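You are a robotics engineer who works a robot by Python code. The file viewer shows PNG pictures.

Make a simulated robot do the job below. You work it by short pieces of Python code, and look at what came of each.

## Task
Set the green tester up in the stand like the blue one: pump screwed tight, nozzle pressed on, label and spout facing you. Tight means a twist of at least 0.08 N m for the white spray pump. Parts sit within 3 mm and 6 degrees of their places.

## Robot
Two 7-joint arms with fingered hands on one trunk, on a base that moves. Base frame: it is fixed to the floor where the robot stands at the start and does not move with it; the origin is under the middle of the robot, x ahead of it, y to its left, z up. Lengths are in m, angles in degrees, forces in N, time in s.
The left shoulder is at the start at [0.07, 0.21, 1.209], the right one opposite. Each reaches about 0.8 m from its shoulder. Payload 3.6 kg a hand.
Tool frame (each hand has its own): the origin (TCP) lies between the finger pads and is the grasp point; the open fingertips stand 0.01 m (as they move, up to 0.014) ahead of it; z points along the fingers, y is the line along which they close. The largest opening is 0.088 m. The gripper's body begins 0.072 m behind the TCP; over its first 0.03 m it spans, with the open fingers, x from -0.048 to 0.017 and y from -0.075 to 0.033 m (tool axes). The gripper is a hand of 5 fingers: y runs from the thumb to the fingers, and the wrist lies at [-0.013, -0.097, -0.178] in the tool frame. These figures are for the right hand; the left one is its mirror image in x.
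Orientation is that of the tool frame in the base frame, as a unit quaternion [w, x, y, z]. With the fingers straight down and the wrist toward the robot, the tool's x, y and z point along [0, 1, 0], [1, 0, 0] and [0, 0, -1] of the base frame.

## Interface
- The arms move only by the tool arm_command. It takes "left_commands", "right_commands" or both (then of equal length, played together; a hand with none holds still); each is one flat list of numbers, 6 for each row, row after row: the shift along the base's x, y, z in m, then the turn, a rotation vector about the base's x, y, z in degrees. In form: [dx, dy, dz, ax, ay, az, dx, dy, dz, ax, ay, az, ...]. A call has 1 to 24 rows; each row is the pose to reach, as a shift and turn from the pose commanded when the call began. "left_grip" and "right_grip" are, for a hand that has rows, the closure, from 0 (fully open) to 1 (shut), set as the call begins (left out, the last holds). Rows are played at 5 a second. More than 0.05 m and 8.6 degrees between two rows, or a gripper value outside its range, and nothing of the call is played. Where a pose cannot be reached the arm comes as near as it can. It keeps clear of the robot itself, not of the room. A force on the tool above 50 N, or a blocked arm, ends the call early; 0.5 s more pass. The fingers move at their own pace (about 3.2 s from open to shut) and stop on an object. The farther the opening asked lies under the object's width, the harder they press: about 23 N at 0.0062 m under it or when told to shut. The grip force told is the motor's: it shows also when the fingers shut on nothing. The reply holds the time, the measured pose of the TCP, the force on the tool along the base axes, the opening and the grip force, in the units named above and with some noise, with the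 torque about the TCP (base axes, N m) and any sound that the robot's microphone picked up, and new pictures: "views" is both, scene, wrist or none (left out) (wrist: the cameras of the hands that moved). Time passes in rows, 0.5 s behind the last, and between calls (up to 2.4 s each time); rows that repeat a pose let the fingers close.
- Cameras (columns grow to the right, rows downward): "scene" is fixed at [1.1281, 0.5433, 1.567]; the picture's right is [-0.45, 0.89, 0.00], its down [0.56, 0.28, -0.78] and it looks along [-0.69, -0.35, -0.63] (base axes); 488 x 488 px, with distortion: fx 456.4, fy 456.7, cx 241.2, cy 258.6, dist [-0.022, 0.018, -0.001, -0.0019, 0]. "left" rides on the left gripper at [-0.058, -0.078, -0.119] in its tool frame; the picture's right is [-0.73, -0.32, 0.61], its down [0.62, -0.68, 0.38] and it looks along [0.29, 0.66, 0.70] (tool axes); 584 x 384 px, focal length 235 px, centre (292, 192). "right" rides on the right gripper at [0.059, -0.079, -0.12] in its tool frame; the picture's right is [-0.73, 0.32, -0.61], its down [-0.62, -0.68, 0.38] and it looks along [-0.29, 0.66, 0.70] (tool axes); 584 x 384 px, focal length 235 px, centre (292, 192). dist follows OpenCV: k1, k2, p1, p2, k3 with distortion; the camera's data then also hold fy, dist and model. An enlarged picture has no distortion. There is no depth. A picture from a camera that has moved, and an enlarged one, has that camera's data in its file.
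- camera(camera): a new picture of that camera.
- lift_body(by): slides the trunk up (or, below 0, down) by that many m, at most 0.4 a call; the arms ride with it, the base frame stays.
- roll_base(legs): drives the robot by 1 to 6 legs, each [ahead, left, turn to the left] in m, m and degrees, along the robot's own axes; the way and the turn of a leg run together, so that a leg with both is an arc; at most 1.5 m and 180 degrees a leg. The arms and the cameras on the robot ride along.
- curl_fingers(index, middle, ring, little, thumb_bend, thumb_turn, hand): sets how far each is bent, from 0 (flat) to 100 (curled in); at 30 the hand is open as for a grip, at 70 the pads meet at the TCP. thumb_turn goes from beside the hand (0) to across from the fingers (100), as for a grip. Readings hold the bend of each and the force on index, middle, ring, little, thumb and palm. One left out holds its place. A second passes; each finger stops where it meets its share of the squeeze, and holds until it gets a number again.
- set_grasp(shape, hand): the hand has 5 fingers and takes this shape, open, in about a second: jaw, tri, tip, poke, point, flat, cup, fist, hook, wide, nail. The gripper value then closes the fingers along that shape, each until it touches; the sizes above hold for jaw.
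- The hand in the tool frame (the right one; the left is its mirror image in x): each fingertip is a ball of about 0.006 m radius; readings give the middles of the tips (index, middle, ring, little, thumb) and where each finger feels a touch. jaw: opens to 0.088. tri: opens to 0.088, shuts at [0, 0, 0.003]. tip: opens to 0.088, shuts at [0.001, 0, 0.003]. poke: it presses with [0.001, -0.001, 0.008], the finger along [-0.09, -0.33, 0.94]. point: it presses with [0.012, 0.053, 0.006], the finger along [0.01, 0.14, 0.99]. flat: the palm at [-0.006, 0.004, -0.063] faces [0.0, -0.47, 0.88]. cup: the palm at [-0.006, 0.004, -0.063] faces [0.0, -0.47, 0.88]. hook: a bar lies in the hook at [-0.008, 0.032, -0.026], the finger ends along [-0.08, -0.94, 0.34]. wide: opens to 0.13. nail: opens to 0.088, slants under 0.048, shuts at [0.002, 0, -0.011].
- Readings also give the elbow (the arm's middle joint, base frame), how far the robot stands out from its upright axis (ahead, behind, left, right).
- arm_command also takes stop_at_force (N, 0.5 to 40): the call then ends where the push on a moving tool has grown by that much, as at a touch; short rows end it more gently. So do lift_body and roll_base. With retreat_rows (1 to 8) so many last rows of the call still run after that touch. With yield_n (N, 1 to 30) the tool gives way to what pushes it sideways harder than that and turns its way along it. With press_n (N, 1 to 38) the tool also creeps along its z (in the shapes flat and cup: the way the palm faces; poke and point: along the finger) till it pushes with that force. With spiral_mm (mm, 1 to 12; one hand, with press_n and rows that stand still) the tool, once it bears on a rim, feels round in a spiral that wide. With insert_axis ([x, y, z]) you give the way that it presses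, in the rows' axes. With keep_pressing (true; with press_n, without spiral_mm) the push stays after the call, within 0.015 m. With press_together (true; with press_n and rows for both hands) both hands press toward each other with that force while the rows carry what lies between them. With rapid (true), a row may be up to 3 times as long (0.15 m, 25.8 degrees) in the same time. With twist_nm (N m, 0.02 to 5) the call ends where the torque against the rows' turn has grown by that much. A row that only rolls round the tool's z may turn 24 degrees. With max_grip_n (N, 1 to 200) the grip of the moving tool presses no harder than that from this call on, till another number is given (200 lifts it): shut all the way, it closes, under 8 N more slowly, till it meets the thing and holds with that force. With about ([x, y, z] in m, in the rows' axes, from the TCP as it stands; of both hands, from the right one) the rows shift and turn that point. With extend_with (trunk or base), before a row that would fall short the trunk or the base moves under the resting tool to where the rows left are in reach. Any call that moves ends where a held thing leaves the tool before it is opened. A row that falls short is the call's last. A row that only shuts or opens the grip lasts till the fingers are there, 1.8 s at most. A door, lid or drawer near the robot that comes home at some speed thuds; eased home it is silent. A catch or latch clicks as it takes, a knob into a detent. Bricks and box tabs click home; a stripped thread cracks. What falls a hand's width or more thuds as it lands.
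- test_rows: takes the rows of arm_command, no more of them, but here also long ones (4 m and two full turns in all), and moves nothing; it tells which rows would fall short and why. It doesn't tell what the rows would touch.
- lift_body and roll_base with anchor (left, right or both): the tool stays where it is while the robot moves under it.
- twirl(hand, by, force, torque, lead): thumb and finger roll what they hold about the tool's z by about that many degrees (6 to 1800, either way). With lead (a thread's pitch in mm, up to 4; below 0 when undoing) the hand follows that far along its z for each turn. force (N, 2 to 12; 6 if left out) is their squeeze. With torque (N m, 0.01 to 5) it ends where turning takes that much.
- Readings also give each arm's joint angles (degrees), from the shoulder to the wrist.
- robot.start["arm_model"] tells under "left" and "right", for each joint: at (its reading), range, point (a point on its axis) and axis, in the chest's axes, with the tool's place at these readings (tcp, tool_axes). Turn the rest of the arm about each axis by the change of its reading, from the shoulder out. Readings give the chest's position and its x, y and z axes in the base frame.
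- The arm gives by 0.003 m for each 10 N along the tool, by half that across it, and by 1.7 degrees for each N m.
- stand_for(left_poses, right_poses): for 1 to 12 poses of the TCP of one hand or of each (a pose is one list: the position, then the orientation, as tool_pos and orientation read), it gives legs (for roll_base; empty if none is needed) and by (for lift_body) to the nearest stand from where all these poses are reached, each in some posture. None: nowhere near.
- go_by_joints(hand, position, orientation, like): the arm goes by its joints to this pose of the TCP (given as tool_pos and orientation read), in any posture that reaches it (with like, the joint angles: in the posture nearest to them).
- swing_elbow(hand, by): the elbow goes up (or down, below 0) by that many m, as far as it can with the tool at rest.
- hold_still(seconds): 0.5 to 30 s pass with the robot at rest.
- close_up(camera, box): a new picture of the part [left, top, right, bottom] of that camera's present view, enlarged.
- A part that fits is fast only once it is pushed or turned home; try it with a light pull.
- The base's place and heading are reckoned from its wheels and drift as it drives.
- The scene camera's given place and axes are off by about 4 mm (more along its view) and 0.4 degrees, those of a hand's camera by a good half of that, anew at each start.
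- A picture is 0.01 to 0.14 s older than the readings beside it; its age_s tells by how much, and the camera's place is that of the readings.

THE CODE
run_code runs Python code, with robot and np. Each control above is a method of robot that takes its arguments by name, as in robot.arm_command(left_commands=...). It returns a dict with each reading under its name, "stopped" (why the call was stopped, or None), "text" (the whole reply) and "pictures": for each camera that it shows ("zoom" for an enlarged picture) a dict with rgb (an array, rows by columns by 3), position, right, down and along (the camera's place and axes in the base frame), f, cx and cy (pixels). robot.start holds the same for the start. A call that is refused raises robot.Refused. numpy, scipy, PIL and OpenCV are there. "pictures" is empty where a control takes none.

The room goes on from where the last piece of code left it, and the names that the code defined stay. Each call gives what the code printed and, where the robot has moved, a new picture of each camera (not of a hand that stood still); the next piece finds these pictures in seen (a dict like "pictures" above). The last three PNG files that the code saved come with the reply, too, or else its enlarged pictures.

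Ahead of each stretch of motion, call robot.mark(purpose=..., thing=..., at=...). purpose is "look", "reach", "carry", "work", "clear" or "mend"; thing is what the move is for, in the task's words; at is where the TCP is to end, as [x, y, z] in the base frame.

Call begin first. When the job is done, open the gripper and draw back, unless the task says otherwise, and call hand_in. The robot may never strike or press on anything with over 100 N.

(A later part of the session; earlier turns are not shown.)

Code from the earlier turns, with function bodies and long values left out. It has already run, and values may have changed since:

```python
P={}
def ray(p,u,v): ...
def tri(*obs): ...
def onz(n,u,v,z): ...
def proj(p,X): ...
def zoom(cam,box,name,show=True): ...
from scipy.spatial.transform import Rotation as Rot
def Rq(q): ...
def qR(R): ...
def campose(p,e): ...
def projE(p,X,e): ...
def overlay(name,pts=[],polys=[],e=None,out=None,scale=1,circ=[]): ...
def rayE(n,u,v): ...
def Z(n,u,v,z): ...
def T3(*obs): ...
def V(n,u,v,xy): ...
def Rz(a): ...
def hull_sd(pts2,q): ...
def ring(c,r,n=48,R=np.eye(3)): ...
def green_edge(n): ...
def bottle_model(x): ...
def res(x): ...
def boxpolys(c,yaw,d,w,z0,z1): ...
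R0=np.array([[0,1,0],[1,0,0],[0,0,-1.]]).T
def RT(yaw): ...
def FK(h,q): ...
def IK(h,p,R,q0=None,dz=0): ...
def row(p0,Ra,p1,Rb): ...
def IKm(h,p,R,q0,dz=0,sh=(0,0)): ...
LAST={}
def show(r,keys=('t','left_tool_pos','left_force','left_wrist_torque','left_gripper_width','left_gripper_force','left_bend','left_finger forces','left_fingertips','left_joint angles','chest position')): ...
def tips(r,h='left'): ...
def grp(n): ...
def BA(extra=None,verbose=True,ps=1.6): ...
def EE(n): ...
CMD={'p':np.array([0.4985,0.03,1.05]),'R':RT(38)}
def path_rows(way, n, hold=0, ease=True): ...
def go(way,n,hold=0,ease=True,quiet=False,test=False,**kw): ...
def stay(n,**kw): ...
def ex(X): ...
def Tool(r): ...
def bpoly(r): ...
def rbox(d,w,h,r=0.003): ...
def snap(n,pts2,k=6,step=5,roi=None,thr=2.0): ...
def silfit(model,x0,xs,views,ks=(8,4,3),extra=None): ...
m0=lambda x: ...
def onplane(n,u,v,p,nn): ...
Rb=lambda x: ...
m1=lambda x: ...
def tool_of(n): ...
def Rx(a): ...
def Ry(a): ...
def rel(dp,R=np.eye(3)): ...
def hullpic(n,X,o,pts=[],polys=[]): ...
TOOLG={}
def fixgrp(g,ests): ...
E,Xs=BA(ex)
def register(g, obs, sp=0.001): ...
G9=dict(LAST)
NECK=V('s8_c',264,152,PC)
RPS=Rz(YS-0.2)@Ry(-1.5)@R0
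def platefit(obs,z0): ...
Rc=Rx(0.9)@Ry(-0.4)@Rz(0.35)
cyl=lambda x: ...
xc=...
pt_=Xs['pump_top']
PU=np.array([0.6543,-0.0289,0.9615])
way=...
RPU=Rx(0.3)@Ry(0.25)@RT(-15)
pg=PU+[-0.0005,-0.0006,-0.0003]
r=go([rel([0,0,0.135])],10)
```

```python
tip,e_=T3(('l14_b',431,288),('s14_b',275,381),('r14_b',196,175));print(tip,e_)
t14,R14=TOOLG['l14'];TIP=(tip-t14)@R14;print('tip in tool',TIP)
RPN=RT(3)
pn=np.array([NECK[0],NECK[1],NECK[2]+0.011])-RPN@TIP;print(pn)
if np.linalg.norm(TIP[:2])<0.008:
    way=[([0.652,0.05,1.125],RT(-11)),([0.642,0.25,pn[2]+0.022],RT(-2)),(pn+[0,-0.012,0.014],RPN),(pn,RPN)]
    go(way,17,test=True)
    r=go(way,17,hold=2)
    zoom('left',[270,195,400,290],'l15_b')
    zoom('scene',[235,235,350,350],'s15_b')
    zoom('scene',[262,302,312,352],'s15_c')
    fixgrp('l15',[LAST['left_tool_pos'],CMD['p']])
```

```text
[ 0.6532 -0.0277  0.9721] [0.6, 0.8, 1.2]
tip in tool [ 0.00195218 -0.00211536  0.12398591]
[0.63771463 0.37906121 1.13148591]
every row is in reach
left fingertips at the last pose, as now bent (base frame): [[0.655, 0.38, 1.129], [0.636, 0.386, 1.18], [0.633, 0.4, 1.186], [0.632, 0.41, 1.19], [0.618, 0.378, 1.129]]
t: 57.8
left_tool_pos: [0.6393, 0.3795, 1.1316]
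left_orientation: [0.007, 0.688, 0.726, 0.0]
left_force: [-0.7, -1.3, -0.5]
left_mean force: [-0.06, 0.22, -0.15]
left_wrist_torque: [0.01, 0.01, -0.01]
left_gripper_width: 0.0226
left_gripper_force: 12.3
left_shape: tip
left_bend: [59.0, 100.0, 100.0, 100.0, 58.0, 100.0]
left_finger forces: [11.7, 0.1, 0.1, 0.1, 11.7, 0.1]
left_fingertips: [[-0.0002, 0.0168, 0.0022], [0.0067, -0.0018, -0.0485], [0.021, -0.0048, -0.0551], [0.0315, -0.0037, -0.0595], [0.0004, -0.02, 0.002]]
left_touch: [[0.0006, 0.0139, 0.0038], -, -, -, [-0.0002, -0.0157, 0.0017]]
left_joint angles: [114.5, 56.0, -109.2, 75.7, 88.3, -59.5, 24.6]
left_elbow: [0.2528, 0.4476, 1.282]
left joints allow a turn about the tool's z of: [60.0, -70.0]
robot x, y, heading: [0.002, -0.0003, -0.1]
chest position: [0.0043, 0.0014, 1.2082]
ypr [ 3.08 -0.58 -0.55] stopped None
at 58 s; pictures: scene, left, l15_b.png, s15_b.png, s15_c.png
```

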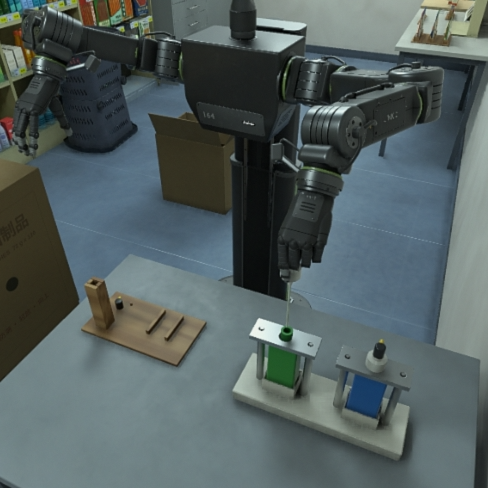

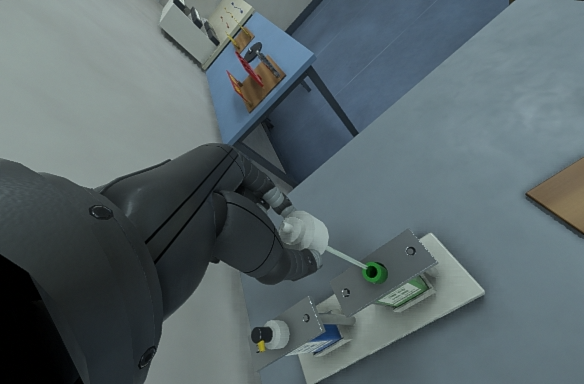

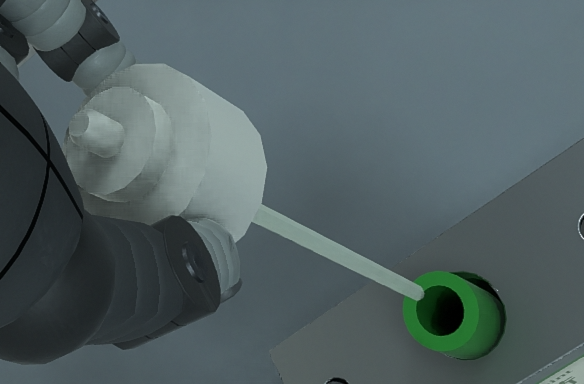

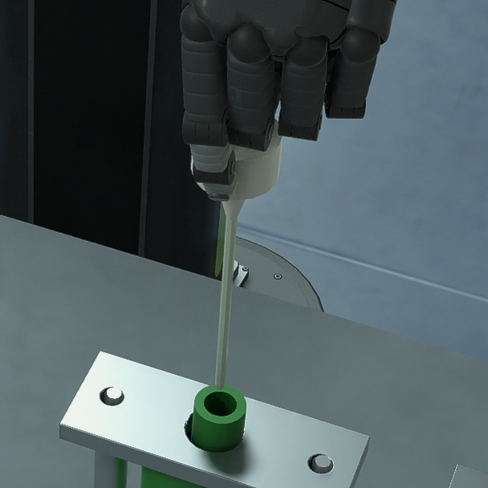

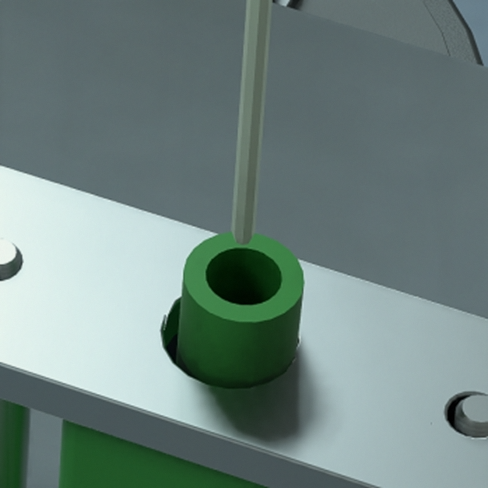

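```python
zoom('left',[235,305,326,365],'l15_blue');zoom('left',[325,225,445,320],'l15_pl');fixgrp('l15',[LAST['left_tool_pos'],CMD['p']])
print('neck',T3(('l15_b',440.5,311),('s15_c',243.5,276)))
print('tip',T3(('l15_b',418.5,293),('s15_c',243,238)))
t15,R15=TOOLG['l15'];print(t15,np.round(Rot.from_matrix(R15@R0.T).as_euler('zyx',degrees=True),2))
Rt2=lambda x: Rot.from_euler('yx',x[3:5],degrees=True).as_matrix()
COL=np.vstack([ring([0,0,0],0.0153),ring([0,0,0.0183],0.0153)])
mc=lambda x: COL@Rt2(x).T+x[:3]
def ptres(x,obs,w=5):
    r=[]
    for n,u,v,X in obs:
        uv,z=projE(P[n],Rt2(x)@np.array(X)+x[:3],EE(n));r+=list((uv-[u,v])*z/P[n]['f']*1000)
    return np.tile(r,w)
obs=[('l15_b',418.5,293,[0,0,-0.111]),('s15_c',243,238,[0,0,-0.111]),('l15_b',79,123,[0,0,0.0323])]
x,Q,m=silfit(mc,[0.637,0.3797,1.119,0,0],[.001]*3+[1,1],{'l15_b':lambda u,v:u>135 and v<215,'s15_b':lambda u,v:u>240 and v>145},ks=(10,5,3),extra=lambda x:ptres(x,obs,10))
print(np.round(x,4),m,np.round(ptres(x,obs,1),1),'collar bottom in tool',np.round((x[:3]-t15)@R15,4));X15=x
hullpic('l15_b',mc(x),'a')
```

```text
neck (array([0.6351, 0.381 , 0.9959]), [0.1, 0.1])
tip (array([0.6378, 0.3809, 1.0082]), [0.0, 0.0])
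[0.63822924 0.37907434 1.13171242] [ 3.09 -0.49 -0.47]
[0.6381 0.379  1.1195 0.1215 1.0077] 0.0869851507020347 [-0.1 -0.  -0.  -0.2 -0.   0.1] collar bottom in tool [ 0.     -0.0003  0.0122]
at 58 s; pictures: l15_blue.png, l15_pl.png, a.png
```

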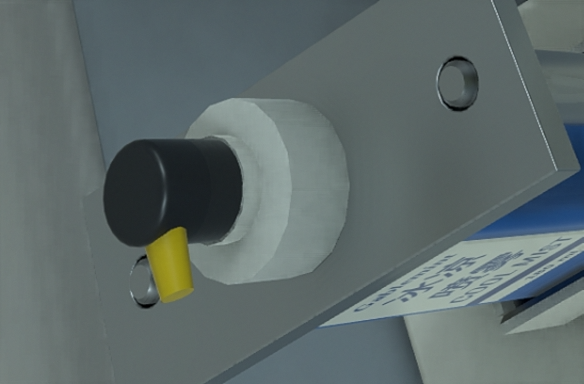

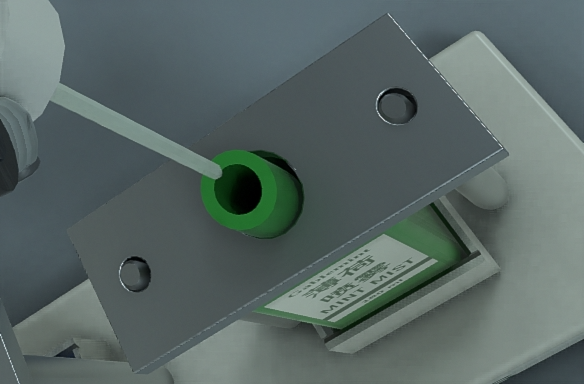

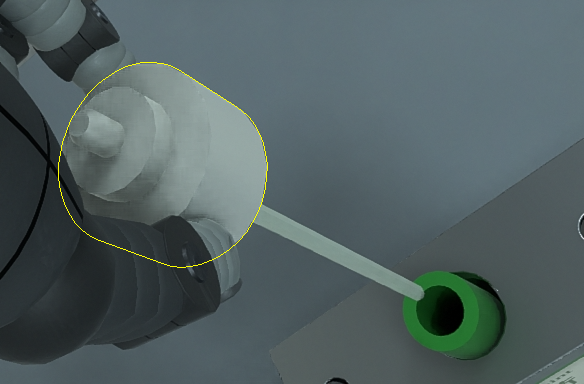

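```python
bs=T3(('l15_blue',177,295),('s_blue',276,52),('l_blue',103,168));print('blue spout',bs,np.degrees(np.arctan2(*(Xs['blue_top']-bs[0])[[1,0]])))
Rc=Rx(-0.8)
r=go([rel([-0.0025,0.0016,-0.008],Rc),rel([-0.0025,0.0018,-0.03],Rc),rel([-0.0025,0.0018,-0.117],Rc)],14,hold=1,stop_at_force=4)
zoom('left',[260,185,410,290],'l16_b')
zoom('scene',[243,285,324,366],'s16_b')
fixgrp('l16',[LAST['left_tool_pos'],CMD['p']]);print(CMD['p'],TOOLG['l16'][0])
```

```text
blue spout (array([0.6103, 0.5291, 1.0227]), [0.5, 0.2, 0.4]) 5.659106856230252
t: 63.2
left_tool_pos: [0.6355, 0.3797, 1.0162]
left_orientation: [0.008, 0.688, 0.726, -0.006]
left_force: [0.4, 0.1, -0.7]
left_wrist_torque: [0.01, 0.03, -0.01]
left_gripper_width: 0.0225
left_gripper_force: 11.8
left_shape: tip
left_bend: [59.0, 100.0, 100.0, 100.0, 59.0, 100.0]
left_finger forces: [11.8, 0.1, 0.0, 0.1, 11.8, 0.0]
left_fingertips: [[-0.0002, 0.0168, 0.0022], [0.0067, -0.0018, -0.0485], [0.021, -0.0048, -0.0551], [0.0315, -0.0037, -0.0595], [0.0012, -0.0204, 0.0014]]
left_touch: [[0.0003, 0.0145, 0.0029], -, -, -, [0.0007, -0.016, 0.0023]]
left_joint angles: [104.7, 57.9, -115.2, 79.3, 82.7, -44.8, 30.9]
left_elbow: [0.2532, 0.4528, 1.246]
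left joints allow a turn about the tool's z of: [60.0, -90.0]
robot x, y, heading: [0.002, -0.0003, -0.1]
chest position: [0.0043, 0.0015, 1.2086]
ypr [ 3.08 -0.19 -1.13] stopped None
[0.63521463 0.38086121 1.01448591] [0.63557604 0.38064224 1.01506742]
at 63 s; pictures: scene, left, l16_b.png, s16_b.png
```

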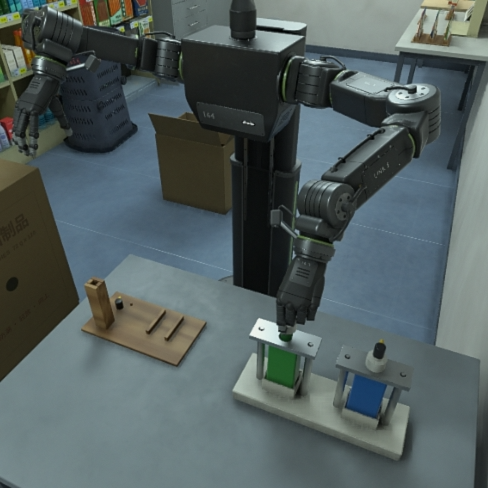

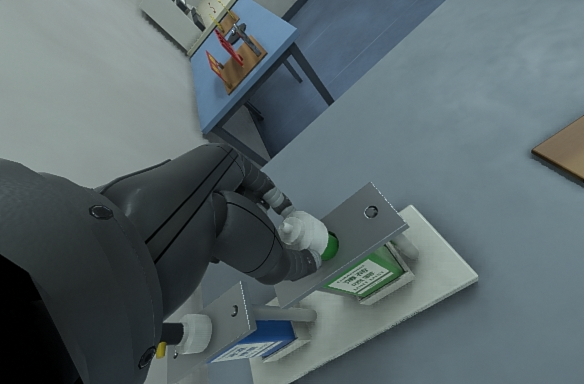

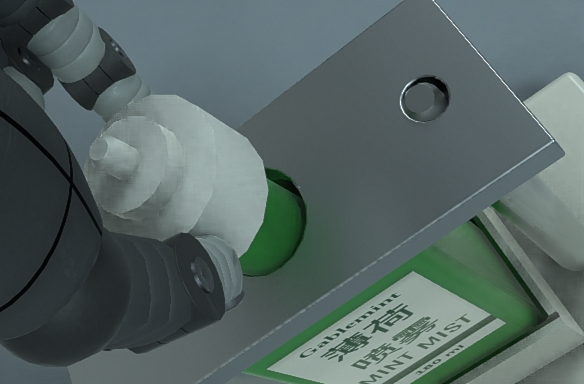

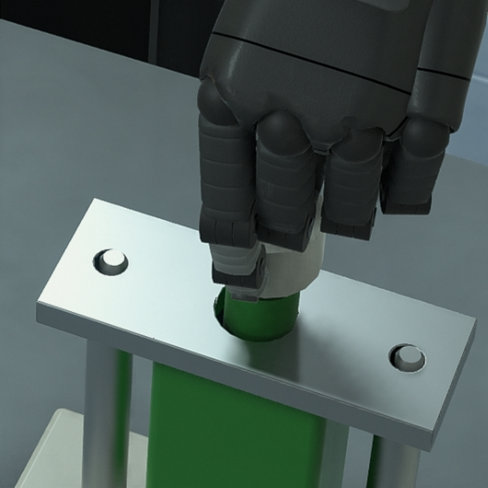

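```python
obs=[('l16_b',97.5,148,[0,0,0.0323])]
x,Q,m=silfit(mc,[0.6353,0.3807,1.003,0,0],[.001]*3+[1,1],{'l16_b':lambda u,v:u>150 and v<235,'s16_b':lambda u,v:u>268 and v>240},ks=(8,5,3),extra=lambda x:np.concatenate([ptres(x,obs,10),x[3:5]*0.2]))
print(np.round(x,4),m)
d=np.clip(np.array([0.6353,0.381])-x[:2],-0.001,0.001)
r=go([rel([d[0],d[1],-0.004]),rel([d[0],d[1],-0.02])],12,ease=False,hold=2,stop_at_force=3)
zoom('left',[260,185,410,290],'l17_b')
zoom('scene',[243,285,324,366],'s17_b')
fixgrp('l17',[LAST['left_tool_pos']]);print(TOOLG['l17'][0])
```

```text
[0.6353 0.3808 1.0029 0.7297 0.5323] 0.06823225673008462
t: 66.0
left_tool_pos: [0.6361, 0.3809, 1.0004]
left_orientation: [0.008, 0.688, 0.726, -0.006]
left_force: [-0.2, -0.3, 0.9]
left_wrist_torque: [0.0, 0.02, 0.01]
left_gripper_width: 0.0225
left_gripper_force: 12.1
left_shape: tip
left_bend: [59.0, 100.0, 100.0, 100.0, 59.0, 100.0]
left_finger forces: [11.9, 0.0, 0.1, 0.0, 12.1, 0.0]
left_fingertips: [[-0.0002, 0.0168, 0.0022], [0.0067, -0.0018, -0.0485], [0.021, -0.0048, -0.0551], [0.0315, -0.0037, -0.0595], [0.0012, -0.0204, 0.0014]]
left_touch: [[-0.0003, 0.0139, 0.0028], -, -, -, [0.0011, -0.0156, 0.0018]]
left_joint angles: [102.8, 57.6, -115.2, 78.9, 81.7, -43.2, 31.5]
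left_elbow: [0.2551, 0.4536, 1.2375]
left joints allow a turn about the tool's z of: [60.0, -90.0]
robot x, y, heading: [0.002, -0.0003, -0.1]
chest position: [0.0041, 0.0014, 1.2086]
stopped in row 11 (left hand): the force on the tool changed by as much as was asked; the commanded pose now lies on the row's line, as far along as the tool got
ypr [ 3.08 -0.19 -1.13] stopped stopped in row 11 (left hand): the force on the tool changed by as much as was asked; the commanded pose now lies on the row's line, as far along as the tool got
[0.63629907 0.3808914  1.00073252]
at 66 s; pictures: scene, left, l17_b.png, s17_b.png
```

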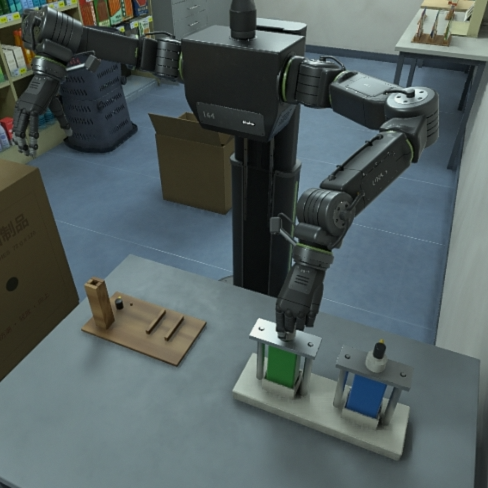

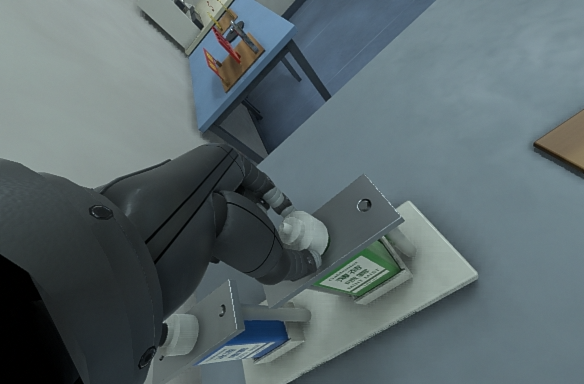

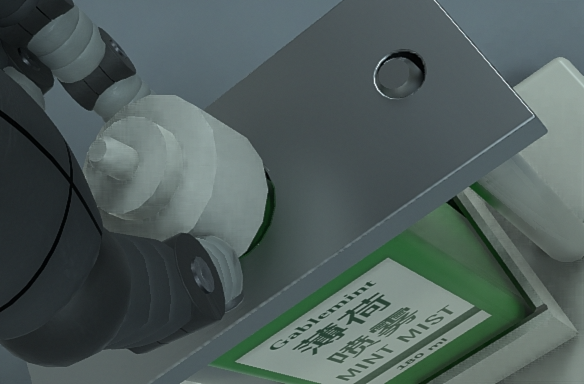

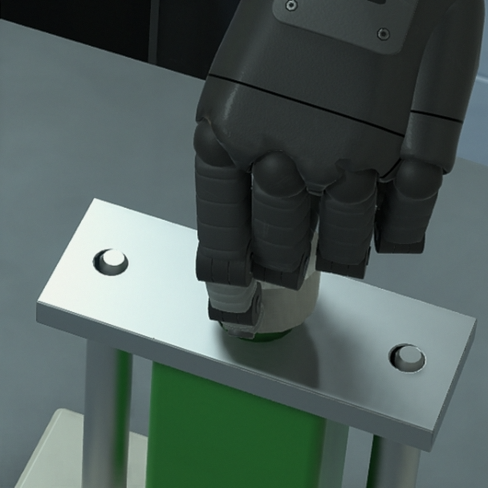

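```python
def colfit(g,stem,z0):
    obs=[(f'l{g}_b',*stem,[0,0,0.0323])]
    x,Q,m=silfit(mc,[0.6353,0.3807,z0,0,0],[.001]*3+[1,1],{f'l{g}_b':lambda u,v:u>150 and v<235,f's{g}_b':lambda u,v:u>268 and v>270},ks=(8,5,3),extra=lambda x:np.concatenate([ptres(x,obs,10),x[3:5]*0.2]))
    print(np.round(x,4),m);return x
colfit(17,(96,149),0.988)
robot.mark(purpose='work',thing='white spray pump',at=[0.6355,0.3809,0.996])
r=robot.twirl(hand='left',by=360,force=8,torque=0.12,lead=2.7);show(r)
zoom('left',[260,185,410,290],'l18_b')
zoom('scene',[243,285,324,366],'s18_b')
fixgrp('l18',[LAST['left_tool_pos']]);print(TOOLG['l18'][0])
```

```text
[0.6358 0.3809 0.989  0.5304 0.2796] 0.053385165652355016
t: 88.4
left_tool_pos: [0.6353, 0.3805, 0.9969]
left_orientation: [0.008, 0.688, 0.726, -0.006]
left_force: [0.5, 0.2, 0.4]
left_wrist_torque: [0.02, -0.01, 0.0]
left_gripper_width: 0.0313
left_gripper_force: 0.0
left_shape: tip
left_bend: [55.0, 96.0, 98.0, 99.0, 55.0, 100.0]
left_finger forces: [0.0, 0.0, 0.1, 0.1, 0.1, 0.1]
left_fingertips: [[-0.0008, 0.0211, 0.0036], [0.0079, -0.0024, -0.043], [0.0206, -0.0051, -0.0501], [0.0314, -0.0046, -0.0554], [0.003, -0.0233, 0.0027]]
left_joint angles: [102.4, 57.6, -115.2, 78.9, 81.5, -42.9, 31.7]
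left_elbow: [0.2526, 0.4523, 1.2382]
robot x, y, heading: [0.002, -0.0003, -0.1]
chest position: [0.0043, 0.0014, 1.2086]
fingers rolled: 362.0
strokes: 11
ypr [ 3.08 -0.19 -1.13] stopped None
[0.63560495 0.38107742 0.99689768]
at 88 s; pictures: scene, left, l18_b.png, s18_b.png
```

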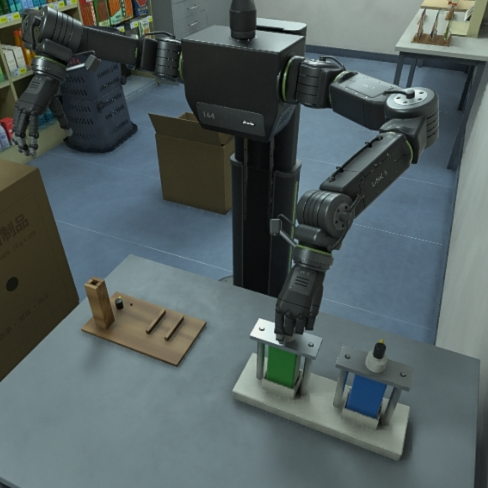

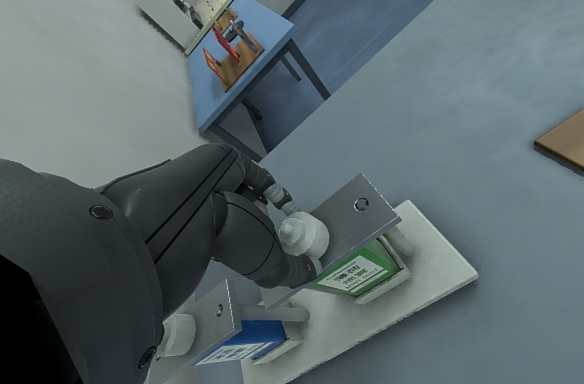

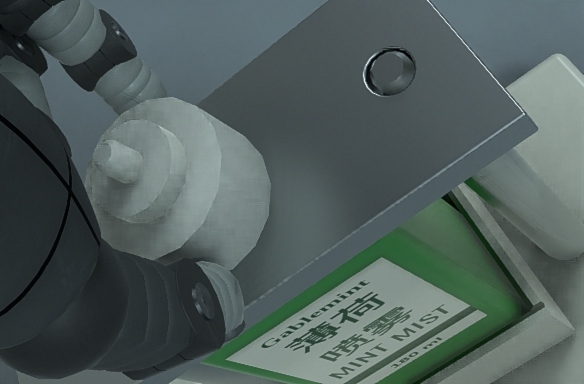

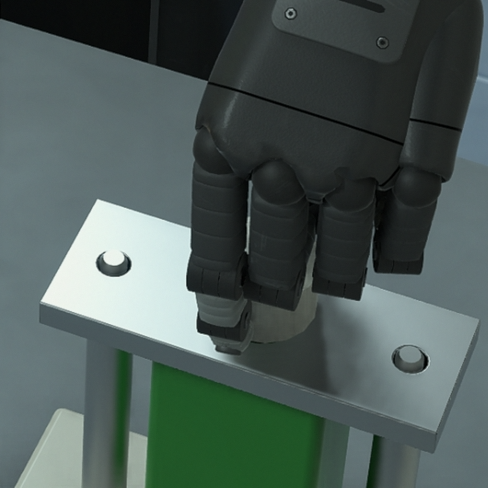

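```python
colfit(18,(101,152),0.985)
r=robot.twirl(hand='left',by=360,force=10,torque=0.12,lead=2.7);show(r)
zoom('left',[260,185,410,290],'l19_b')
zoom('scene',[243,285,324,366],'s19_b')
fixgrp('l19',[LAST['left_tool_pos']]);print(TOOLG['l19'][0])
```

```text
[ 0.635   0.381   0.9843 -0.0447  0.4501] 0.08365352774253057
t: 101.4
left_tool_pos: [0.6359, 0.3808, 0.997]
left_orientation: [0.008, 0.688, 0.726, -0.006]
left_force: [-0.6, -0.1, 0.8]
left_mean force: [-0.04, 0.04, -0.2]
left_wrist_torque: [0.0, 0.01, -0.02]
left_gripper_width: 0.023
left_gripper_force: 0.1
left_shape: tip
left_bend: [56.0, 96.0, 97.0, 98.0, 65.0, 100.0]
left_finger forces: [0.0, 0.0, 0.0, 0.1, 0.0, 0.0]
left_fingertips: [[-0.011, 0.0206, 0.004], [0.0071, -0.0017, -0.0429], [0.0214, -0.0057, -0.0497], [0.0306, -0.0063, -0.054], [0.0101, -0.0212, 0.0023]]
left_joint angles: [102.2, 57.6, -115.2, 78.8, 81.4, -42.7, 31.7]
left_elbow: [0.2526, 0.4523, 1.2382]
robot x, y, heading: [0.002, -0.0003, -0.1]
chest position: [0.0042, 0.0014, 1.2086]
fingers rolled: 175.0
strokes: 5
stopped: the twist at the wrist rose to the torque asked for
ypr [ 3.08 -0.19 -1.13] stopped the twist at the wrist rose to the torque asked for
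[0.63629773 0.38118309 0.99622754]
at 102 s; pictures: scene, l19_b.png, s19_b.png
```

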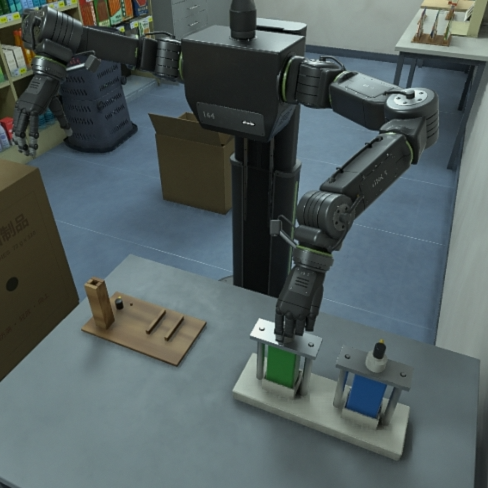

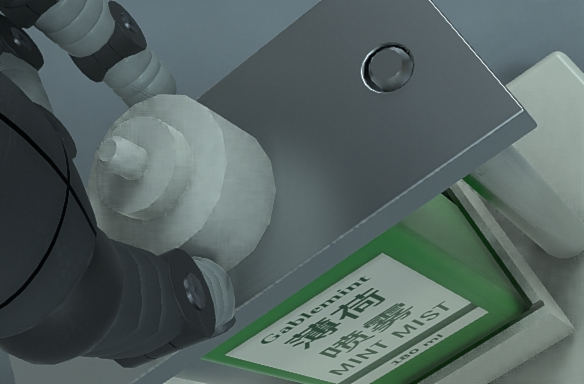

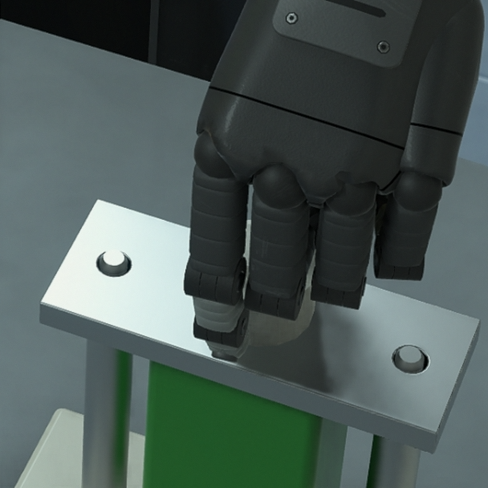

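```python
colfit(19,(106,149),0.983)
CMD['p']=np.array([0.6355,0.3809,0.9962]);CMD['R']=Rx(-0.8)@RT(3)
r=stay(2,left_grip=1.0,max_grip_n=16)
r=go([rel([0,0,0],Rz(-16))],12,ease=False,twist_nm=0.12)
r=robot.hold_still(seconds=0.5);show(r)
zoom('left',[260,185,410,290],'l20_b')
rr=robot.camera(camera='left');print(rr['text'])
```

```text
[0.6359 0.3803 0.983  0.0744 0.3796] 0.0478189829909444
t: 103.2
left_tool_pos: [0.6361, 0.3819, 0.9965]
left_orientation: [0.009, 0.686, 0.727, -0.006]
left_force: [-0.4, 0.3, -0.4]
left_mean force: [-0.39, 0.48, -0.1]
left_wrist_torque: [0.0, -0.01, 0.09]
left_gripper_width: 0.0246
left_gripper_force: 16.4
left_shape: tip
left_bend: [58.0, 99.0, 99.0, 100.0, 60.0, 100.0]
left_finger forces: [15.7, 0.0, 0.1, 0.0, 16.2, 0.1]
left_fingertips: [[-0.0034, 0.019, 0.0031], [0.007, -0.0029, -0.0467], [0.021, -0.0058, -0.0518], [0.031, -0.0059, -0.0576], [-0.0008, -0.0181, 0.0025]]
left_touch: [[-0.0024, 0.0159, 0.0034], -, -, -, [-0.001, -0.0133, 0.0019]]
left_joint angles: [102.2, 57.6, -115.2, 78.8, 81.2, -42.7, 32.0]
left_elbow: [0.2526, 0.4523, 1.2382]
left joints allow a turn about the tool's z of: [60.0, -90.0]
robot x, y, heading: [0.002, -0.0003, -0.1]
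chest position: [0.0043, 0.0017, 1.2086]
ypr [ 3.32 -0.28 -1.21] stopped None
t: 106.1
left_tool_pos: [0.6359, 0.3823, 0.9964]
left_orientation: [0.009, 0.755, 0.656, -0.006]
left_force: [-0.6, 2.6, 1.4]
left_wrist_torque: [-0.01, 0.01, 0.24]
left_gripper_width: 0.0238
left_gripper_force: 16.3
left_shape: tip
left_bend: [58.0, 100.0, 100.0, 100.0, 60.0, 98.0]
left_finger forces: [16.8, 0.0, 0.0, 0.0, 17.1, 0.1]
left_fingertips: [[-0.0022, 0.0178, 0.0026], [0.0078, -0.0023, -0.0486], [0.0214, -0.003, -0.0554], [0.0307, -0.0037, -0.0588], [-0.0059, -0.0183, 0.003]]
left_touch: [[-0.0027, 0.0153, 0.0035], -, -, -, [-0.0037, -0.0156, 0.0018]]
left_joint angles: [99.0, 58.4, -110.7, 75.2, 92.8, -41.4, 10.3]
left_elbow: [0.2535, 0.4553, 1.2275]
left joints allow a turn about the tool's z of: [50.0, -100.0]
robot x, y, heading: [0.002, -0.0003, -0.1]
chest position: [0.0032, 0.0016, 1.2093]
stopped in row 10 (left hand): the torque grew by the amount asked; the commanded pose is now the measured one
ypr [-8.03 -0.16 -1.23] stopped stopped in row 10 (left hand): the torque grew by the amount asked; the commanded pose is now the measured one
t: 106.7
left_tool_pos: [0.6359, 0.3821, 0.9965]
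left_orientation: [0.009, 0.754, 0.657, -0.006]
left_force: [-0.3, 3.3, 0.4]
left_mean force: [-0.31, 2.51, 0.69]
left_wrist_torque: [0.02, -0.03, 0.24]
left_gripper_width: 0.0238
left_gripper_force: 16.4
left_shape: tip
left_bend: [58.0, 100.0, 100.0, 100.0, 60.0, 99.0]
left_finger forces: [16.7, 0.0, 0.0, 0.0, 17.4, 0.0]
left_fingertips: [[-0.0022, 0.0178, 0.0026], [0.0078, -0.0023, -0.0486], [0.0214, -0.003, -0.0554], [0.0307, -0.0037, -0.0588], [-0.004, -0.0182, 0.0031]]
left_touch: [[-0.0027, 0.015, 0.0023], -, -, -, [-0.0038, -0.015, 0.0016]]
left_joint angles: [99.1, 58.4, -110.8, 75.2, 92.8, -41.4, 10.3]
left_elbow: [0.2535, 0.4553, 1.2275]
robot x, y, heading: [0.002, -0.0003, -0.1]
chest position: [0.0032, 0.0015, 1.2093]
ypr [-7.87 -0.16 -1.23] stopped None
taken
at 107 s; pictures: scene, left, l20_b.png
```

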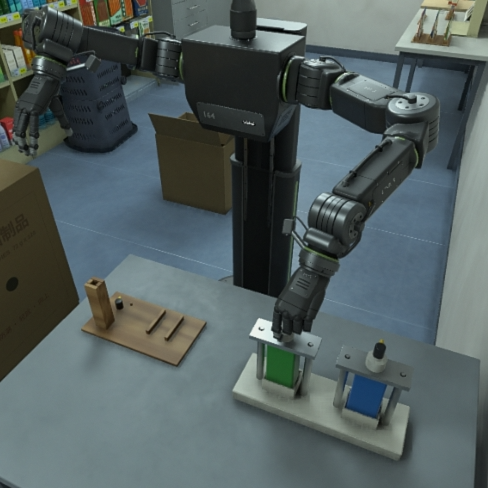

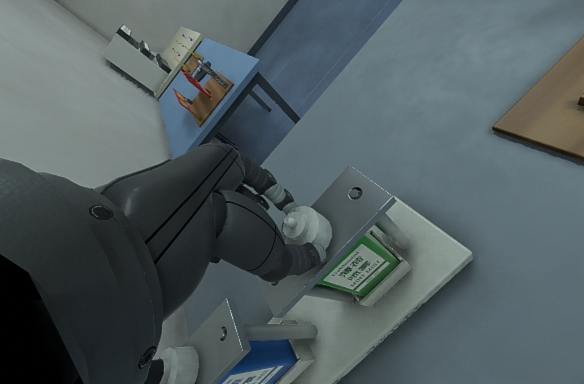

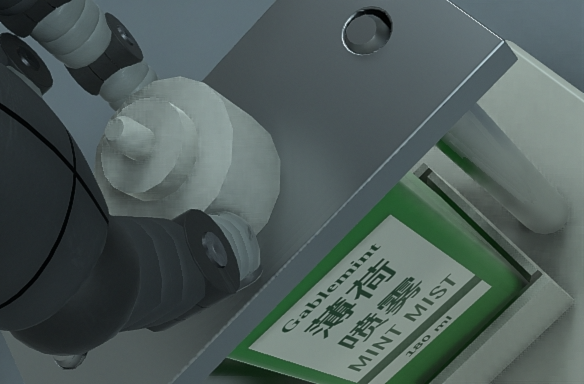

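```python
fixgrp('l9',[G9['left_tool_pos'],G9['cmd']])
print('noz top',T3(('l9_noz',202,108),('l3_noz',261,149),('l2_noz',261,161),('s_pump',338.5,268.5)))
for n,top,sp in[('l9_noz',(202,108),(353,115)),('l3_noz',(261,149),(322.5,257.5)),('l2_noz',(261,161),(311.5,230)),('r_pump',(190,306),(180,351))]:
    a=Z(n,*top,0.8494)
    print(n,a,[(z,round(float(np.degrees(np.arctan2(*(a-Z(n,*sp,z))[[1,0]]))),1),round(float(np.linalg.norm((a-Z(n,*sp,z))[:2])),4)) for z in(0.843,0.8445,0.846)])
def RL(yaw,lean): return RT(yaw)@Ry(lean)
print('wrist offset',RL(-87,35)@[0.013,-0.097,-0.178])
q=LAST['left_joint angles']
for rl in(-90,-80,-70):
  for lean in(25,35,45):
    print(rl,lean,'pick',*IKm('left',np.array([0.6,-0.032,0.843]),RL(31+rl,lean),q),'place',*IKm('left',np.array([0.635,0.381,1.03]),RL(3.4+rl,lean),q))
overlay('l12_noz',out='a',e=EE('l12_noz'));overlay('l8_noz',out='b',e=EE('l8_noz'))
print('holder',[Z('s14_b',*uv,0.9486) for uv in[(240,427),(285,443),(324,407),(277,391)]])
```

```text
noz top (array([ 0.6009, -0.032 ,  0.8499]), [0.2, 0.1, 0.1, 0.3])
l9_noz [ 0.6014 -0.0325  0.8494] [(0.843, 30.8, 0.0164), (0.8445, 26.6, 0.0168), (0.846, 22.7, 0.0171)]
l3_noz [ 0.6013 -0.0319  0.8494] [(0.843, 29.5, 0.0169), (0.8445, 29.0, 0.0177), (0.846, 29.1, 0.0185)]
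l2_noz [ 0.601  -0.032   0.8494] [(0.843, 29.8, 0.0165), (0.8445, 29.3, 0.017), (0.846, 29.1, 0.0175)]
r_pump [ 0.6013 -0.0314  0.8494] [(0.843, 31.4, 0.0165), (0.8445, 31.3, 0.017), (0.846, 31.6, 0.0174)]
wrist offset [-0.09639889  0.09208107  0.15326556]
-90 25 pick [ 60.  14. -82.  76.  32. -48.   7.] 0.0 [0.34 0.26 1.06] place [  84.   54.  -82.   53.  124.  -70. -103.] 0.0 [0.27 0.44 1.19]
-90 35 pick [ 55.  13. -81.  79.  16. -52.  10.] 0.0 [0.32 0.25 1.04] place [  73.   59.  -68.   65.  117.  -61. -104.] 0.0 [0.25 0.46 1.17]
-90 45 pick [ 46.  11. -72.  80.  -1. -55.   4.] 0.0 [0.3  0.24 1.  ] place [  58.   61.  -49.   73.  111.  -55. -108.] 0.0 [0.22 0.47 1.14]
-80 25 pick [ 62.  12. -87.  75.  27. -53.  23.] 0.0 [0.34 0.25 1.07] place [ 81.  57. -77.  62. 116. -62. -88.] 0.0 [0.26 0.45 1.19]
-80 35 pick [ 59.  10. -86.  77.  14. -59.  23.] 0.0 [0.33 0.24 1.05] place [ 70.  62. -64.  73. 108. -54. -89.] 0.0 [0.23 0.47 1.16]
-80 45 pick [ 41.   4. -65.  76. -10. -62.   6.] 0.0 [0.28 0.21 0.99] place [ 55.  64. -48.  81. 100. -47. -91.] 0.0 [0.21 0.48 1.14]
-70 25 pick [ 66.   9. -93.  73.  26. -59.  37.] 0.0 [0.35 0.23 1.08] place [ 79.  60. -75.  70. 106. -56. -73.] 0.0 [0.25 0.46 1.18]
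-70 35 pick [ 64.   6. -94.  73.  16. -65.  37.] 0.0 [0.35 0.21 1.08] place [ 69.  64. -65.  80.  96. -48. -71.] 0.0 [0.22 0.47 1.16]
-70 45 pick [ 39.  -2. -60.  71. -18. -68.  10.] 0.0 [0.28 0.17 0.98] place [ 58.  66. -55.  87.  86. -40. -69.] 0.0 [0.2  0.48 1.15]
holder [array([ 0.6697, -0.0429,  0.9486]), array([ 0.6685, -0.0152,  0.9486]), array([ 0.6391, -0.0156,  0.9486]), array([ 0.6405, -0.0448,  0.9486])]
at 107 s; pictures: a.png, b.png
```

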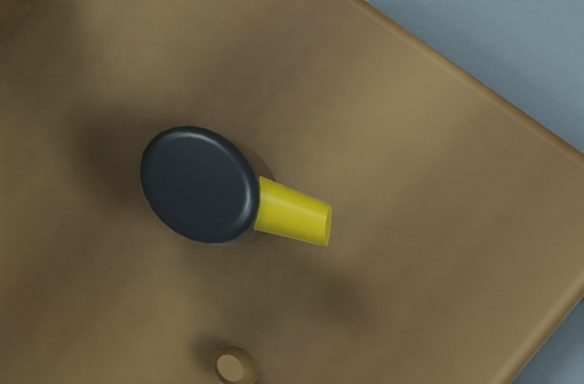

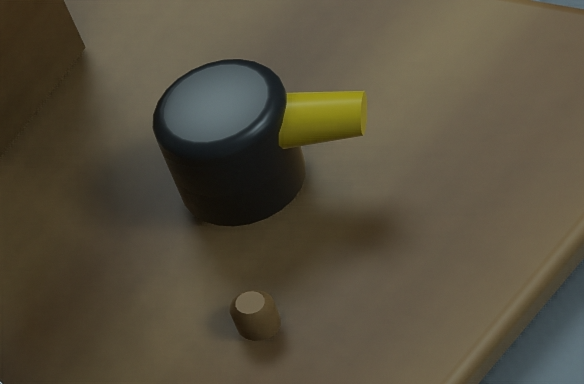

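```python
CMD['p']=np.array([0.6357,0.3817,0.9964]);CMD['R']=Rq(LAST['left_orientation'])
robot.mark(purpose='clear',thing='white spray pump',at=[0.635,0.38,1.05])
r=stay(1,left_grip=0.5,quiet=True)
NZ=np.array([0.6009,-0.0319,0.8418]);RN=RL(-55,32);GP=np.array([-0.0003,-0.0007,0.0025])
pz=NZ-RN@GP
robot.mark(purpose='reach',thing='nozzle',at=list(map(float,pz)))
way=[([0.6357,0.3817,1.035],RT(-8)),([0.625,0.35,1.06],RL(-14,5)),([0.59,0.15,1.0],RL(-38,22)),(pz+[-0.012,0.012,0.075],RN),(pz+[-0.002,0,0.028],RN)]
go(way,20,test=True)
r=go(way,20,hold=1)
zoom('left',[250,175,410,300],'l21_b',False)
zoom('scene',[80,255,161,336],'s21_b')
zoom('scene',[243,295,324,376],'s21_c')
fixgrp('l21',[LAST['left_tool_pos'],CMD['p']]);print(CMD['p'],TOOLG['l21'][0],np.degrees(Rot.from_matrix(TOOLG['l21'][1]@RN.T).as_rotvec()))
overlay('l21_b',polys=[ring([0.6009,-0.0319,z],0.0083) for z in(0.829,0.8486)],out='a')
```

```text
108.3 [0.6355, 0.381, 0.9958] [-0.6, 0.4, -0.7] 0.0437 None
every row is in reach
left fingertips at the last pose, as now bent (base frame): [[0.615, -0.056, 0.869], [0.584, -0.04, 0.91], [0.589, -0.033, 0.924], [0.593, -0.029, 0.932], [0.582, -0.009, 0.87]]
t: 113.6
left_tool_pos: [0.598, -0.0304, 0.8731]
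left_orientation: [-0.083, 0.917, 0.286, 0.264]
left_force: [-0.1, 0.6, -0.7]
left_wrist_torque: [-0.01, 0.01, 0.04]
left_gripper_width: 0.0437
left_gripper_force: 0.1
left_shape: tip
left_bend: [50.0, 93.0, 95.0, 96.0, 50.0, 100.0]
left_finger forces: [0.0, 0.1, 0.0, 0.0, 0.0, 0.0]
left_fingertips: [[-0.0006, 0.0283, 0.0032], [0.0071, -0.0024, -0.0389], [0.021, -0.0057, -0.0471], [0.0294, -0.0071, -0.052], [-0.0001, -0.0287, 0.002]]
left_joint angles: [84.5, 10.6, -116.0, 83.2, 31.2, -46.3, 42.9]
left_elbow: [0.3764, 0.2428, 1.1646]
left joints allow a turn about the tool's z of: [20.0, -50.0]
robot x, y, heading: [0.002, -0.0003, -0.1]
chest position: [0.0036, -0.0013, 1.2099]
ypr [-50.78 -25.91  19.72] stopped None
[ 0.5984247  -0.03308735  0.8720791 ] [ 0.59838949 -0.03170118  0.87247022] [ 0.19822759 -0.21015576 -0.39667722]
at 114 s; pictures: scene, left, s21_b.png, s21_c.png, a.png
```

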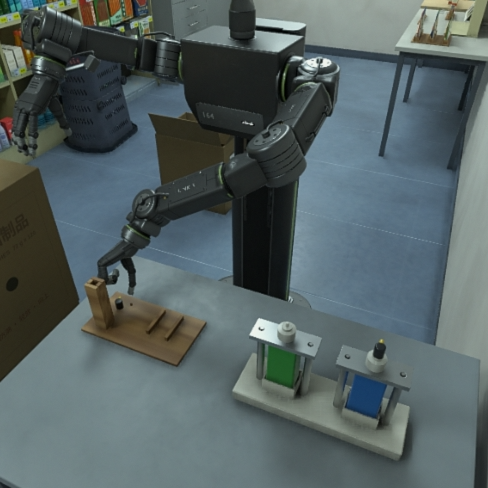

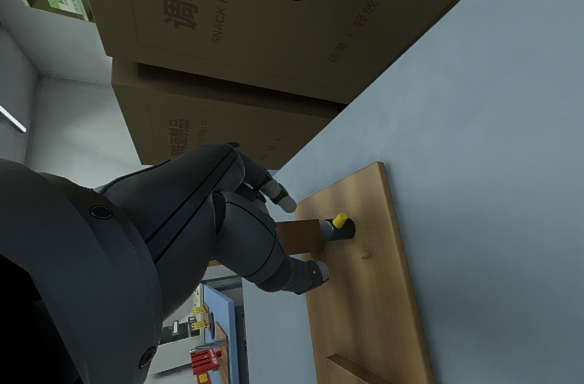

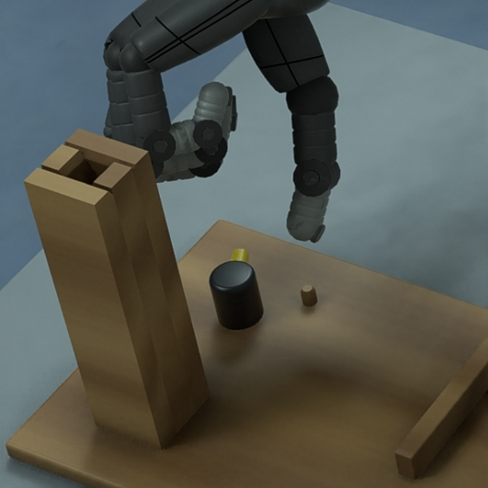

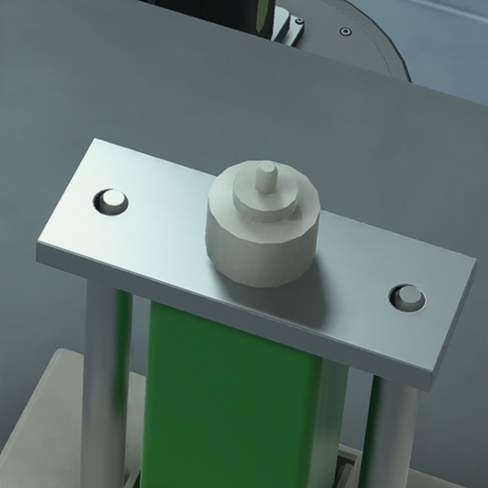

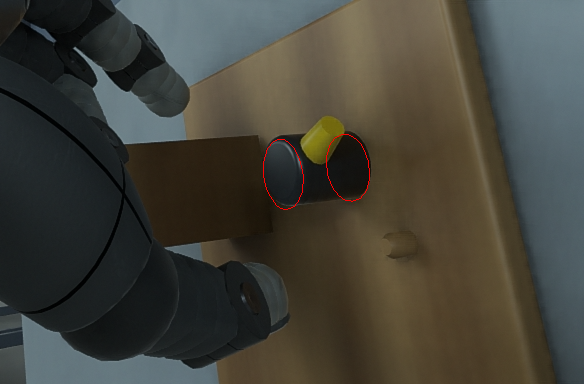

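```python
T=tips(LAST);print('thumb in scene',projE(P['s21_b'],T[4],E['scene'])[0])
t21=register('l21',[('l21_b',281.5,170,np.array([0.6009,-0.0319,0.8497])),('l21_b',386,246,Xs['peg'])])
err=t21[0]-CMD['p'];print(err)
r=go([(pz-0.6*err+[0,0,0.012],RN),(pz-0.6*err,RN)],6,left_grip=0.72,stop_at_force=4)
zoom('left',[250,185,370,285],'l22_b',False)
zoom('scene',[90,268,150,328],'s22_b',False)
fixgrp('l22',[LAST['left_tool_pos'],CMD['p']]);print(CMD['p'],TOOLG['l22'][0],pz)
T=np.array(LAST['left_fingertips'])@TOOLG['l22'][1].T+TOOLG['l22'][0];print(T[[0,4]],T[[0,4]].mean(0))
overlay('l22_b',polys=[ring([0.6009,-0.0319,z],0.0083) for z in(0.829,0.8486)],pts=[Xs['peg']],out='a',circ=[(X,0.006,'yellow') for X in T[[0,4]]])
overlay('s22_b',out='b',circ=[(X,0.006,'yellow') for X in T[[0,4]]])
zoom('right',[60,175,160,255],'r22_b',False);overlay('r22_b',out='c',circ=[(X,0.006,'yellow') for X in T[[0,4]]])
```

```text
thumb in scene [308.95930139 223.76649861]
l21 tool [ 0.5979 -0.0307  0.8733] [-50.74 -26.06  19.8 ] res mm [-0.4  0.   0.4  0. ]
[-0.00051339  0.00238425  0.00120209]
t: 115.3
left_tool_pos: [0.6009, -0.0346, 0.843]
left_orientation: [-0.083, 0.917, 0.286, 0.264]
left_force: [-0.3, 0.4, 0.0]
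left_wrist_torque: [-0.01, 0.0, 0.0]
left_gripper_width: 0.0222
left_gripper_force: 0.0
left_shape: tip
left_bend: [59.0, 93.0, 95.0, 96.0, 60.0, 100.0]
left_finger forces: [0.0, 0.0, 0.0, 0.0, 0.1, 0.0]
left_fingertips: [[-0.0007, 0.0184, 0.0042], [0.008, -0.0029, -0.039], [0.0217, -0.0067, -0.0462], [0.0312, -0.0063, -0.0518], [-0.0002, -0.0194, 0.0023]]
left_joint angles: [80.4, 8.9, -116.1, 78.3, 28.1, -44.2, 43.4]
left_elbow: [0.3728, 0.2322, 1.1448]
left joints allow a turn about the tool's z of: [20.0, -80.0]
robot x, y, heading: [0.002, -0.0003, -0.1]
chest position: [0.0036, -0.0015, 1.2099]
ypr [-50.78 -25.91  19.72] stopped None
[ 0.60073273 -0.0345179   0.84335784] [ 0.60095653 -0.0347145   0.84355981] [ 0.6004247  -0.03308735  0.8440791 ]
[[ 0.61276762 -0.0489103   0.83960562]
 [ 0.59079534 -0.01815133  0.84153655]] [ 0.60178148 -0.03353081  0.84057108]
at 115 s; pictures: scene, left, a.png, b.png, c.png
```

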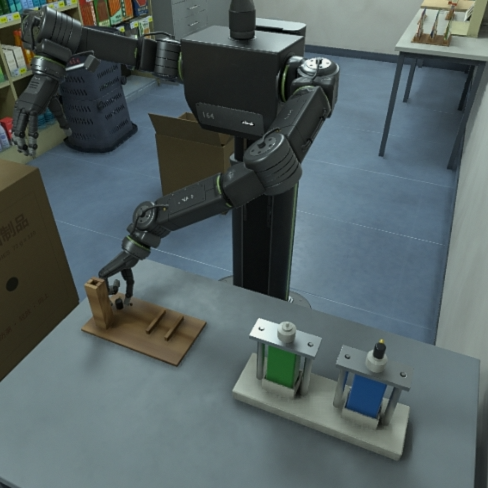

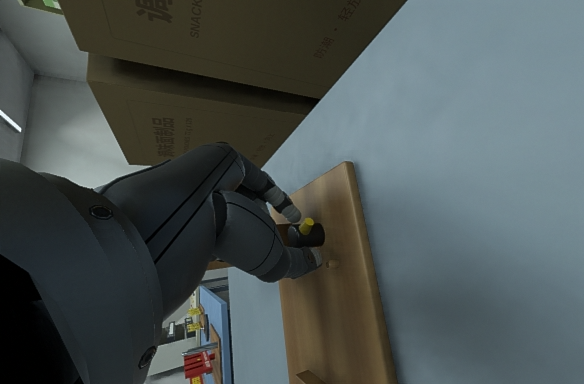

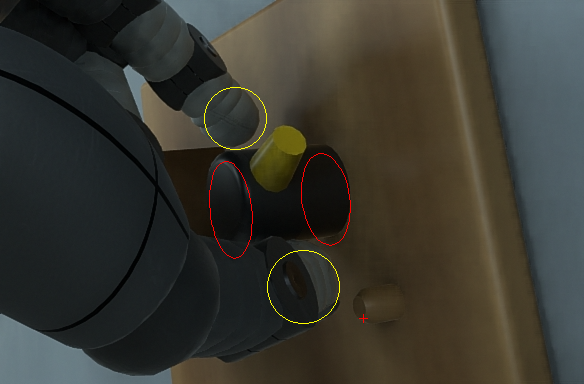

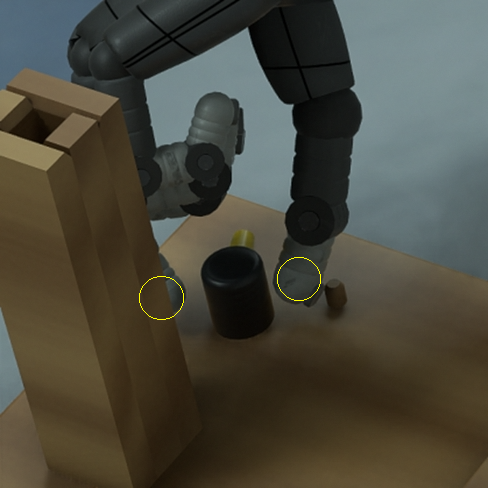

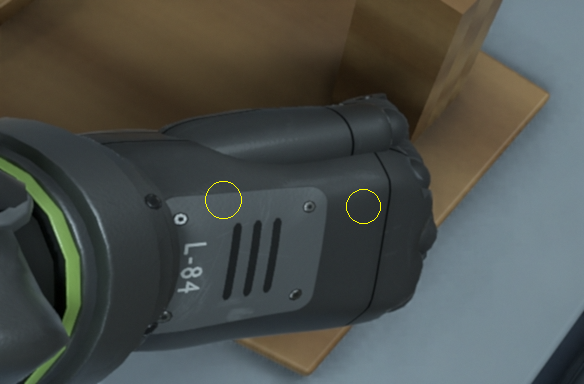

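```python
r=stay(2,left_grip=1.0,max_grip_n=14)
zoom('left',[250,185,370,285],'l23_b')
robot.mark(purpose='carry',thing='nozzle',at=[0.6358,0.3803,1.021])
if r['left_gripper_width']>0.006 and r['left_finger forces'][0]>5:
    r=go([rel([0,0,0.012]),rel([-0.003,0.003,0.04])],6)
    zoom('left',[250,185,370,285],'l24_b')
    zoom('scene',[85,255,145,315],'s24_b')
    fixgrp('l24',[LAST['left_tool_pos'],CMD['p']])
```

```text
t: 117.0
left_tool_pos: [0.6009, -0.0346, 0.843]
left_orientation: [-0.083, 0.917, 0.286, 0.264]
left_force: [0.0, 0.3, 0.5]
left_mean force: [-0.06, 0.11, -0.01]
left_wrist_torque: [0.01, -0.02, 0.0]
left_gripper_width: 0.012
left_gripper_force: 11.2
left_shape: tip
left_bend: [64.0, 99.0, 99.0, 100.0, 65.0, 100.0]
left_finger forces: [11.8, 0.1, 0.0, 0.0, 11.9, 0.0]
left_fingertips: [[0.0003, 0.012, 0.0029], [0.0074, -0.0032, -0.047], [0.0211, -0.0065, -0.0516], [0.03, -0.0066, -0.0556], [0.0005, -0.0115, 0.0025]]
left_touch: [[0.0003, 0.0089, 0.0033], -, -, -, [-0.0005, -0.0079, 0.0008]]
left_joint angles: [80.4, 8.9, -116.1, 78.3, 28.1, -44.2, 43.4]
left_elbow: [0.3728, 0.2322, 1.1448]
left joints allow a turn about the tool's z of: [20.0, -80.0]
robot x, y, heading: [0.002, -0.0003, -0.1]
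chest position: [0.0036, -0.0014, 1.2099]
ypr [-50.78 -25.91  19.72] stopped None
t: 118.7
left_tool_pos: [0.5993, -0.0319, 0.8844]
left_orientation: [-0.083, 0.917, 0.286, 0.264]
left_force: [0.0, -1.4, -0.6]
left_wrist_torque: [0.0, -0.02, 0.01]
left_gripper_width: 0.012
left_gripper_force: 11.9
left_shape: tip
left_bend: [64.0, 100.0, 100.0, 100.0, 65.0, 100.0]
left_finger forces: [11.1, 0.0, 0.0, 0.0, 11.1, 0.1]
left_fingertips: [[0.0003, 0.012, 0.0029], [0.0069, -0.0016, -0.0493], [0.0211, -0.0047, -0.0548], [0.0318, -0.0047, -0.0591], [0.0005, -0.0115, 0.0025]]
left_touch: [[0.0, 0.0092, 0.0036], -, -, -, [0.0001, -0.0084, 0.0018]]
left_joint angles: [85.9, 11.2, -115.6, 84.7, 32.4, -46.9, 42.4]
left_elbow: [0.3752, 0.2439, 1.1715]
left joints allow a turn about the tool's z of: [30.0, -50.0]
robot x, y, heading: [0.002, -0.0003, -0.1]
chest position: [0.0036, -0.0014, 1.2099]
ypr [-50.78 -25.91  19.72] stopped None
at 119 s; pictures: scene, left, l23_b.png, l24_b.png, s24_b.png
```

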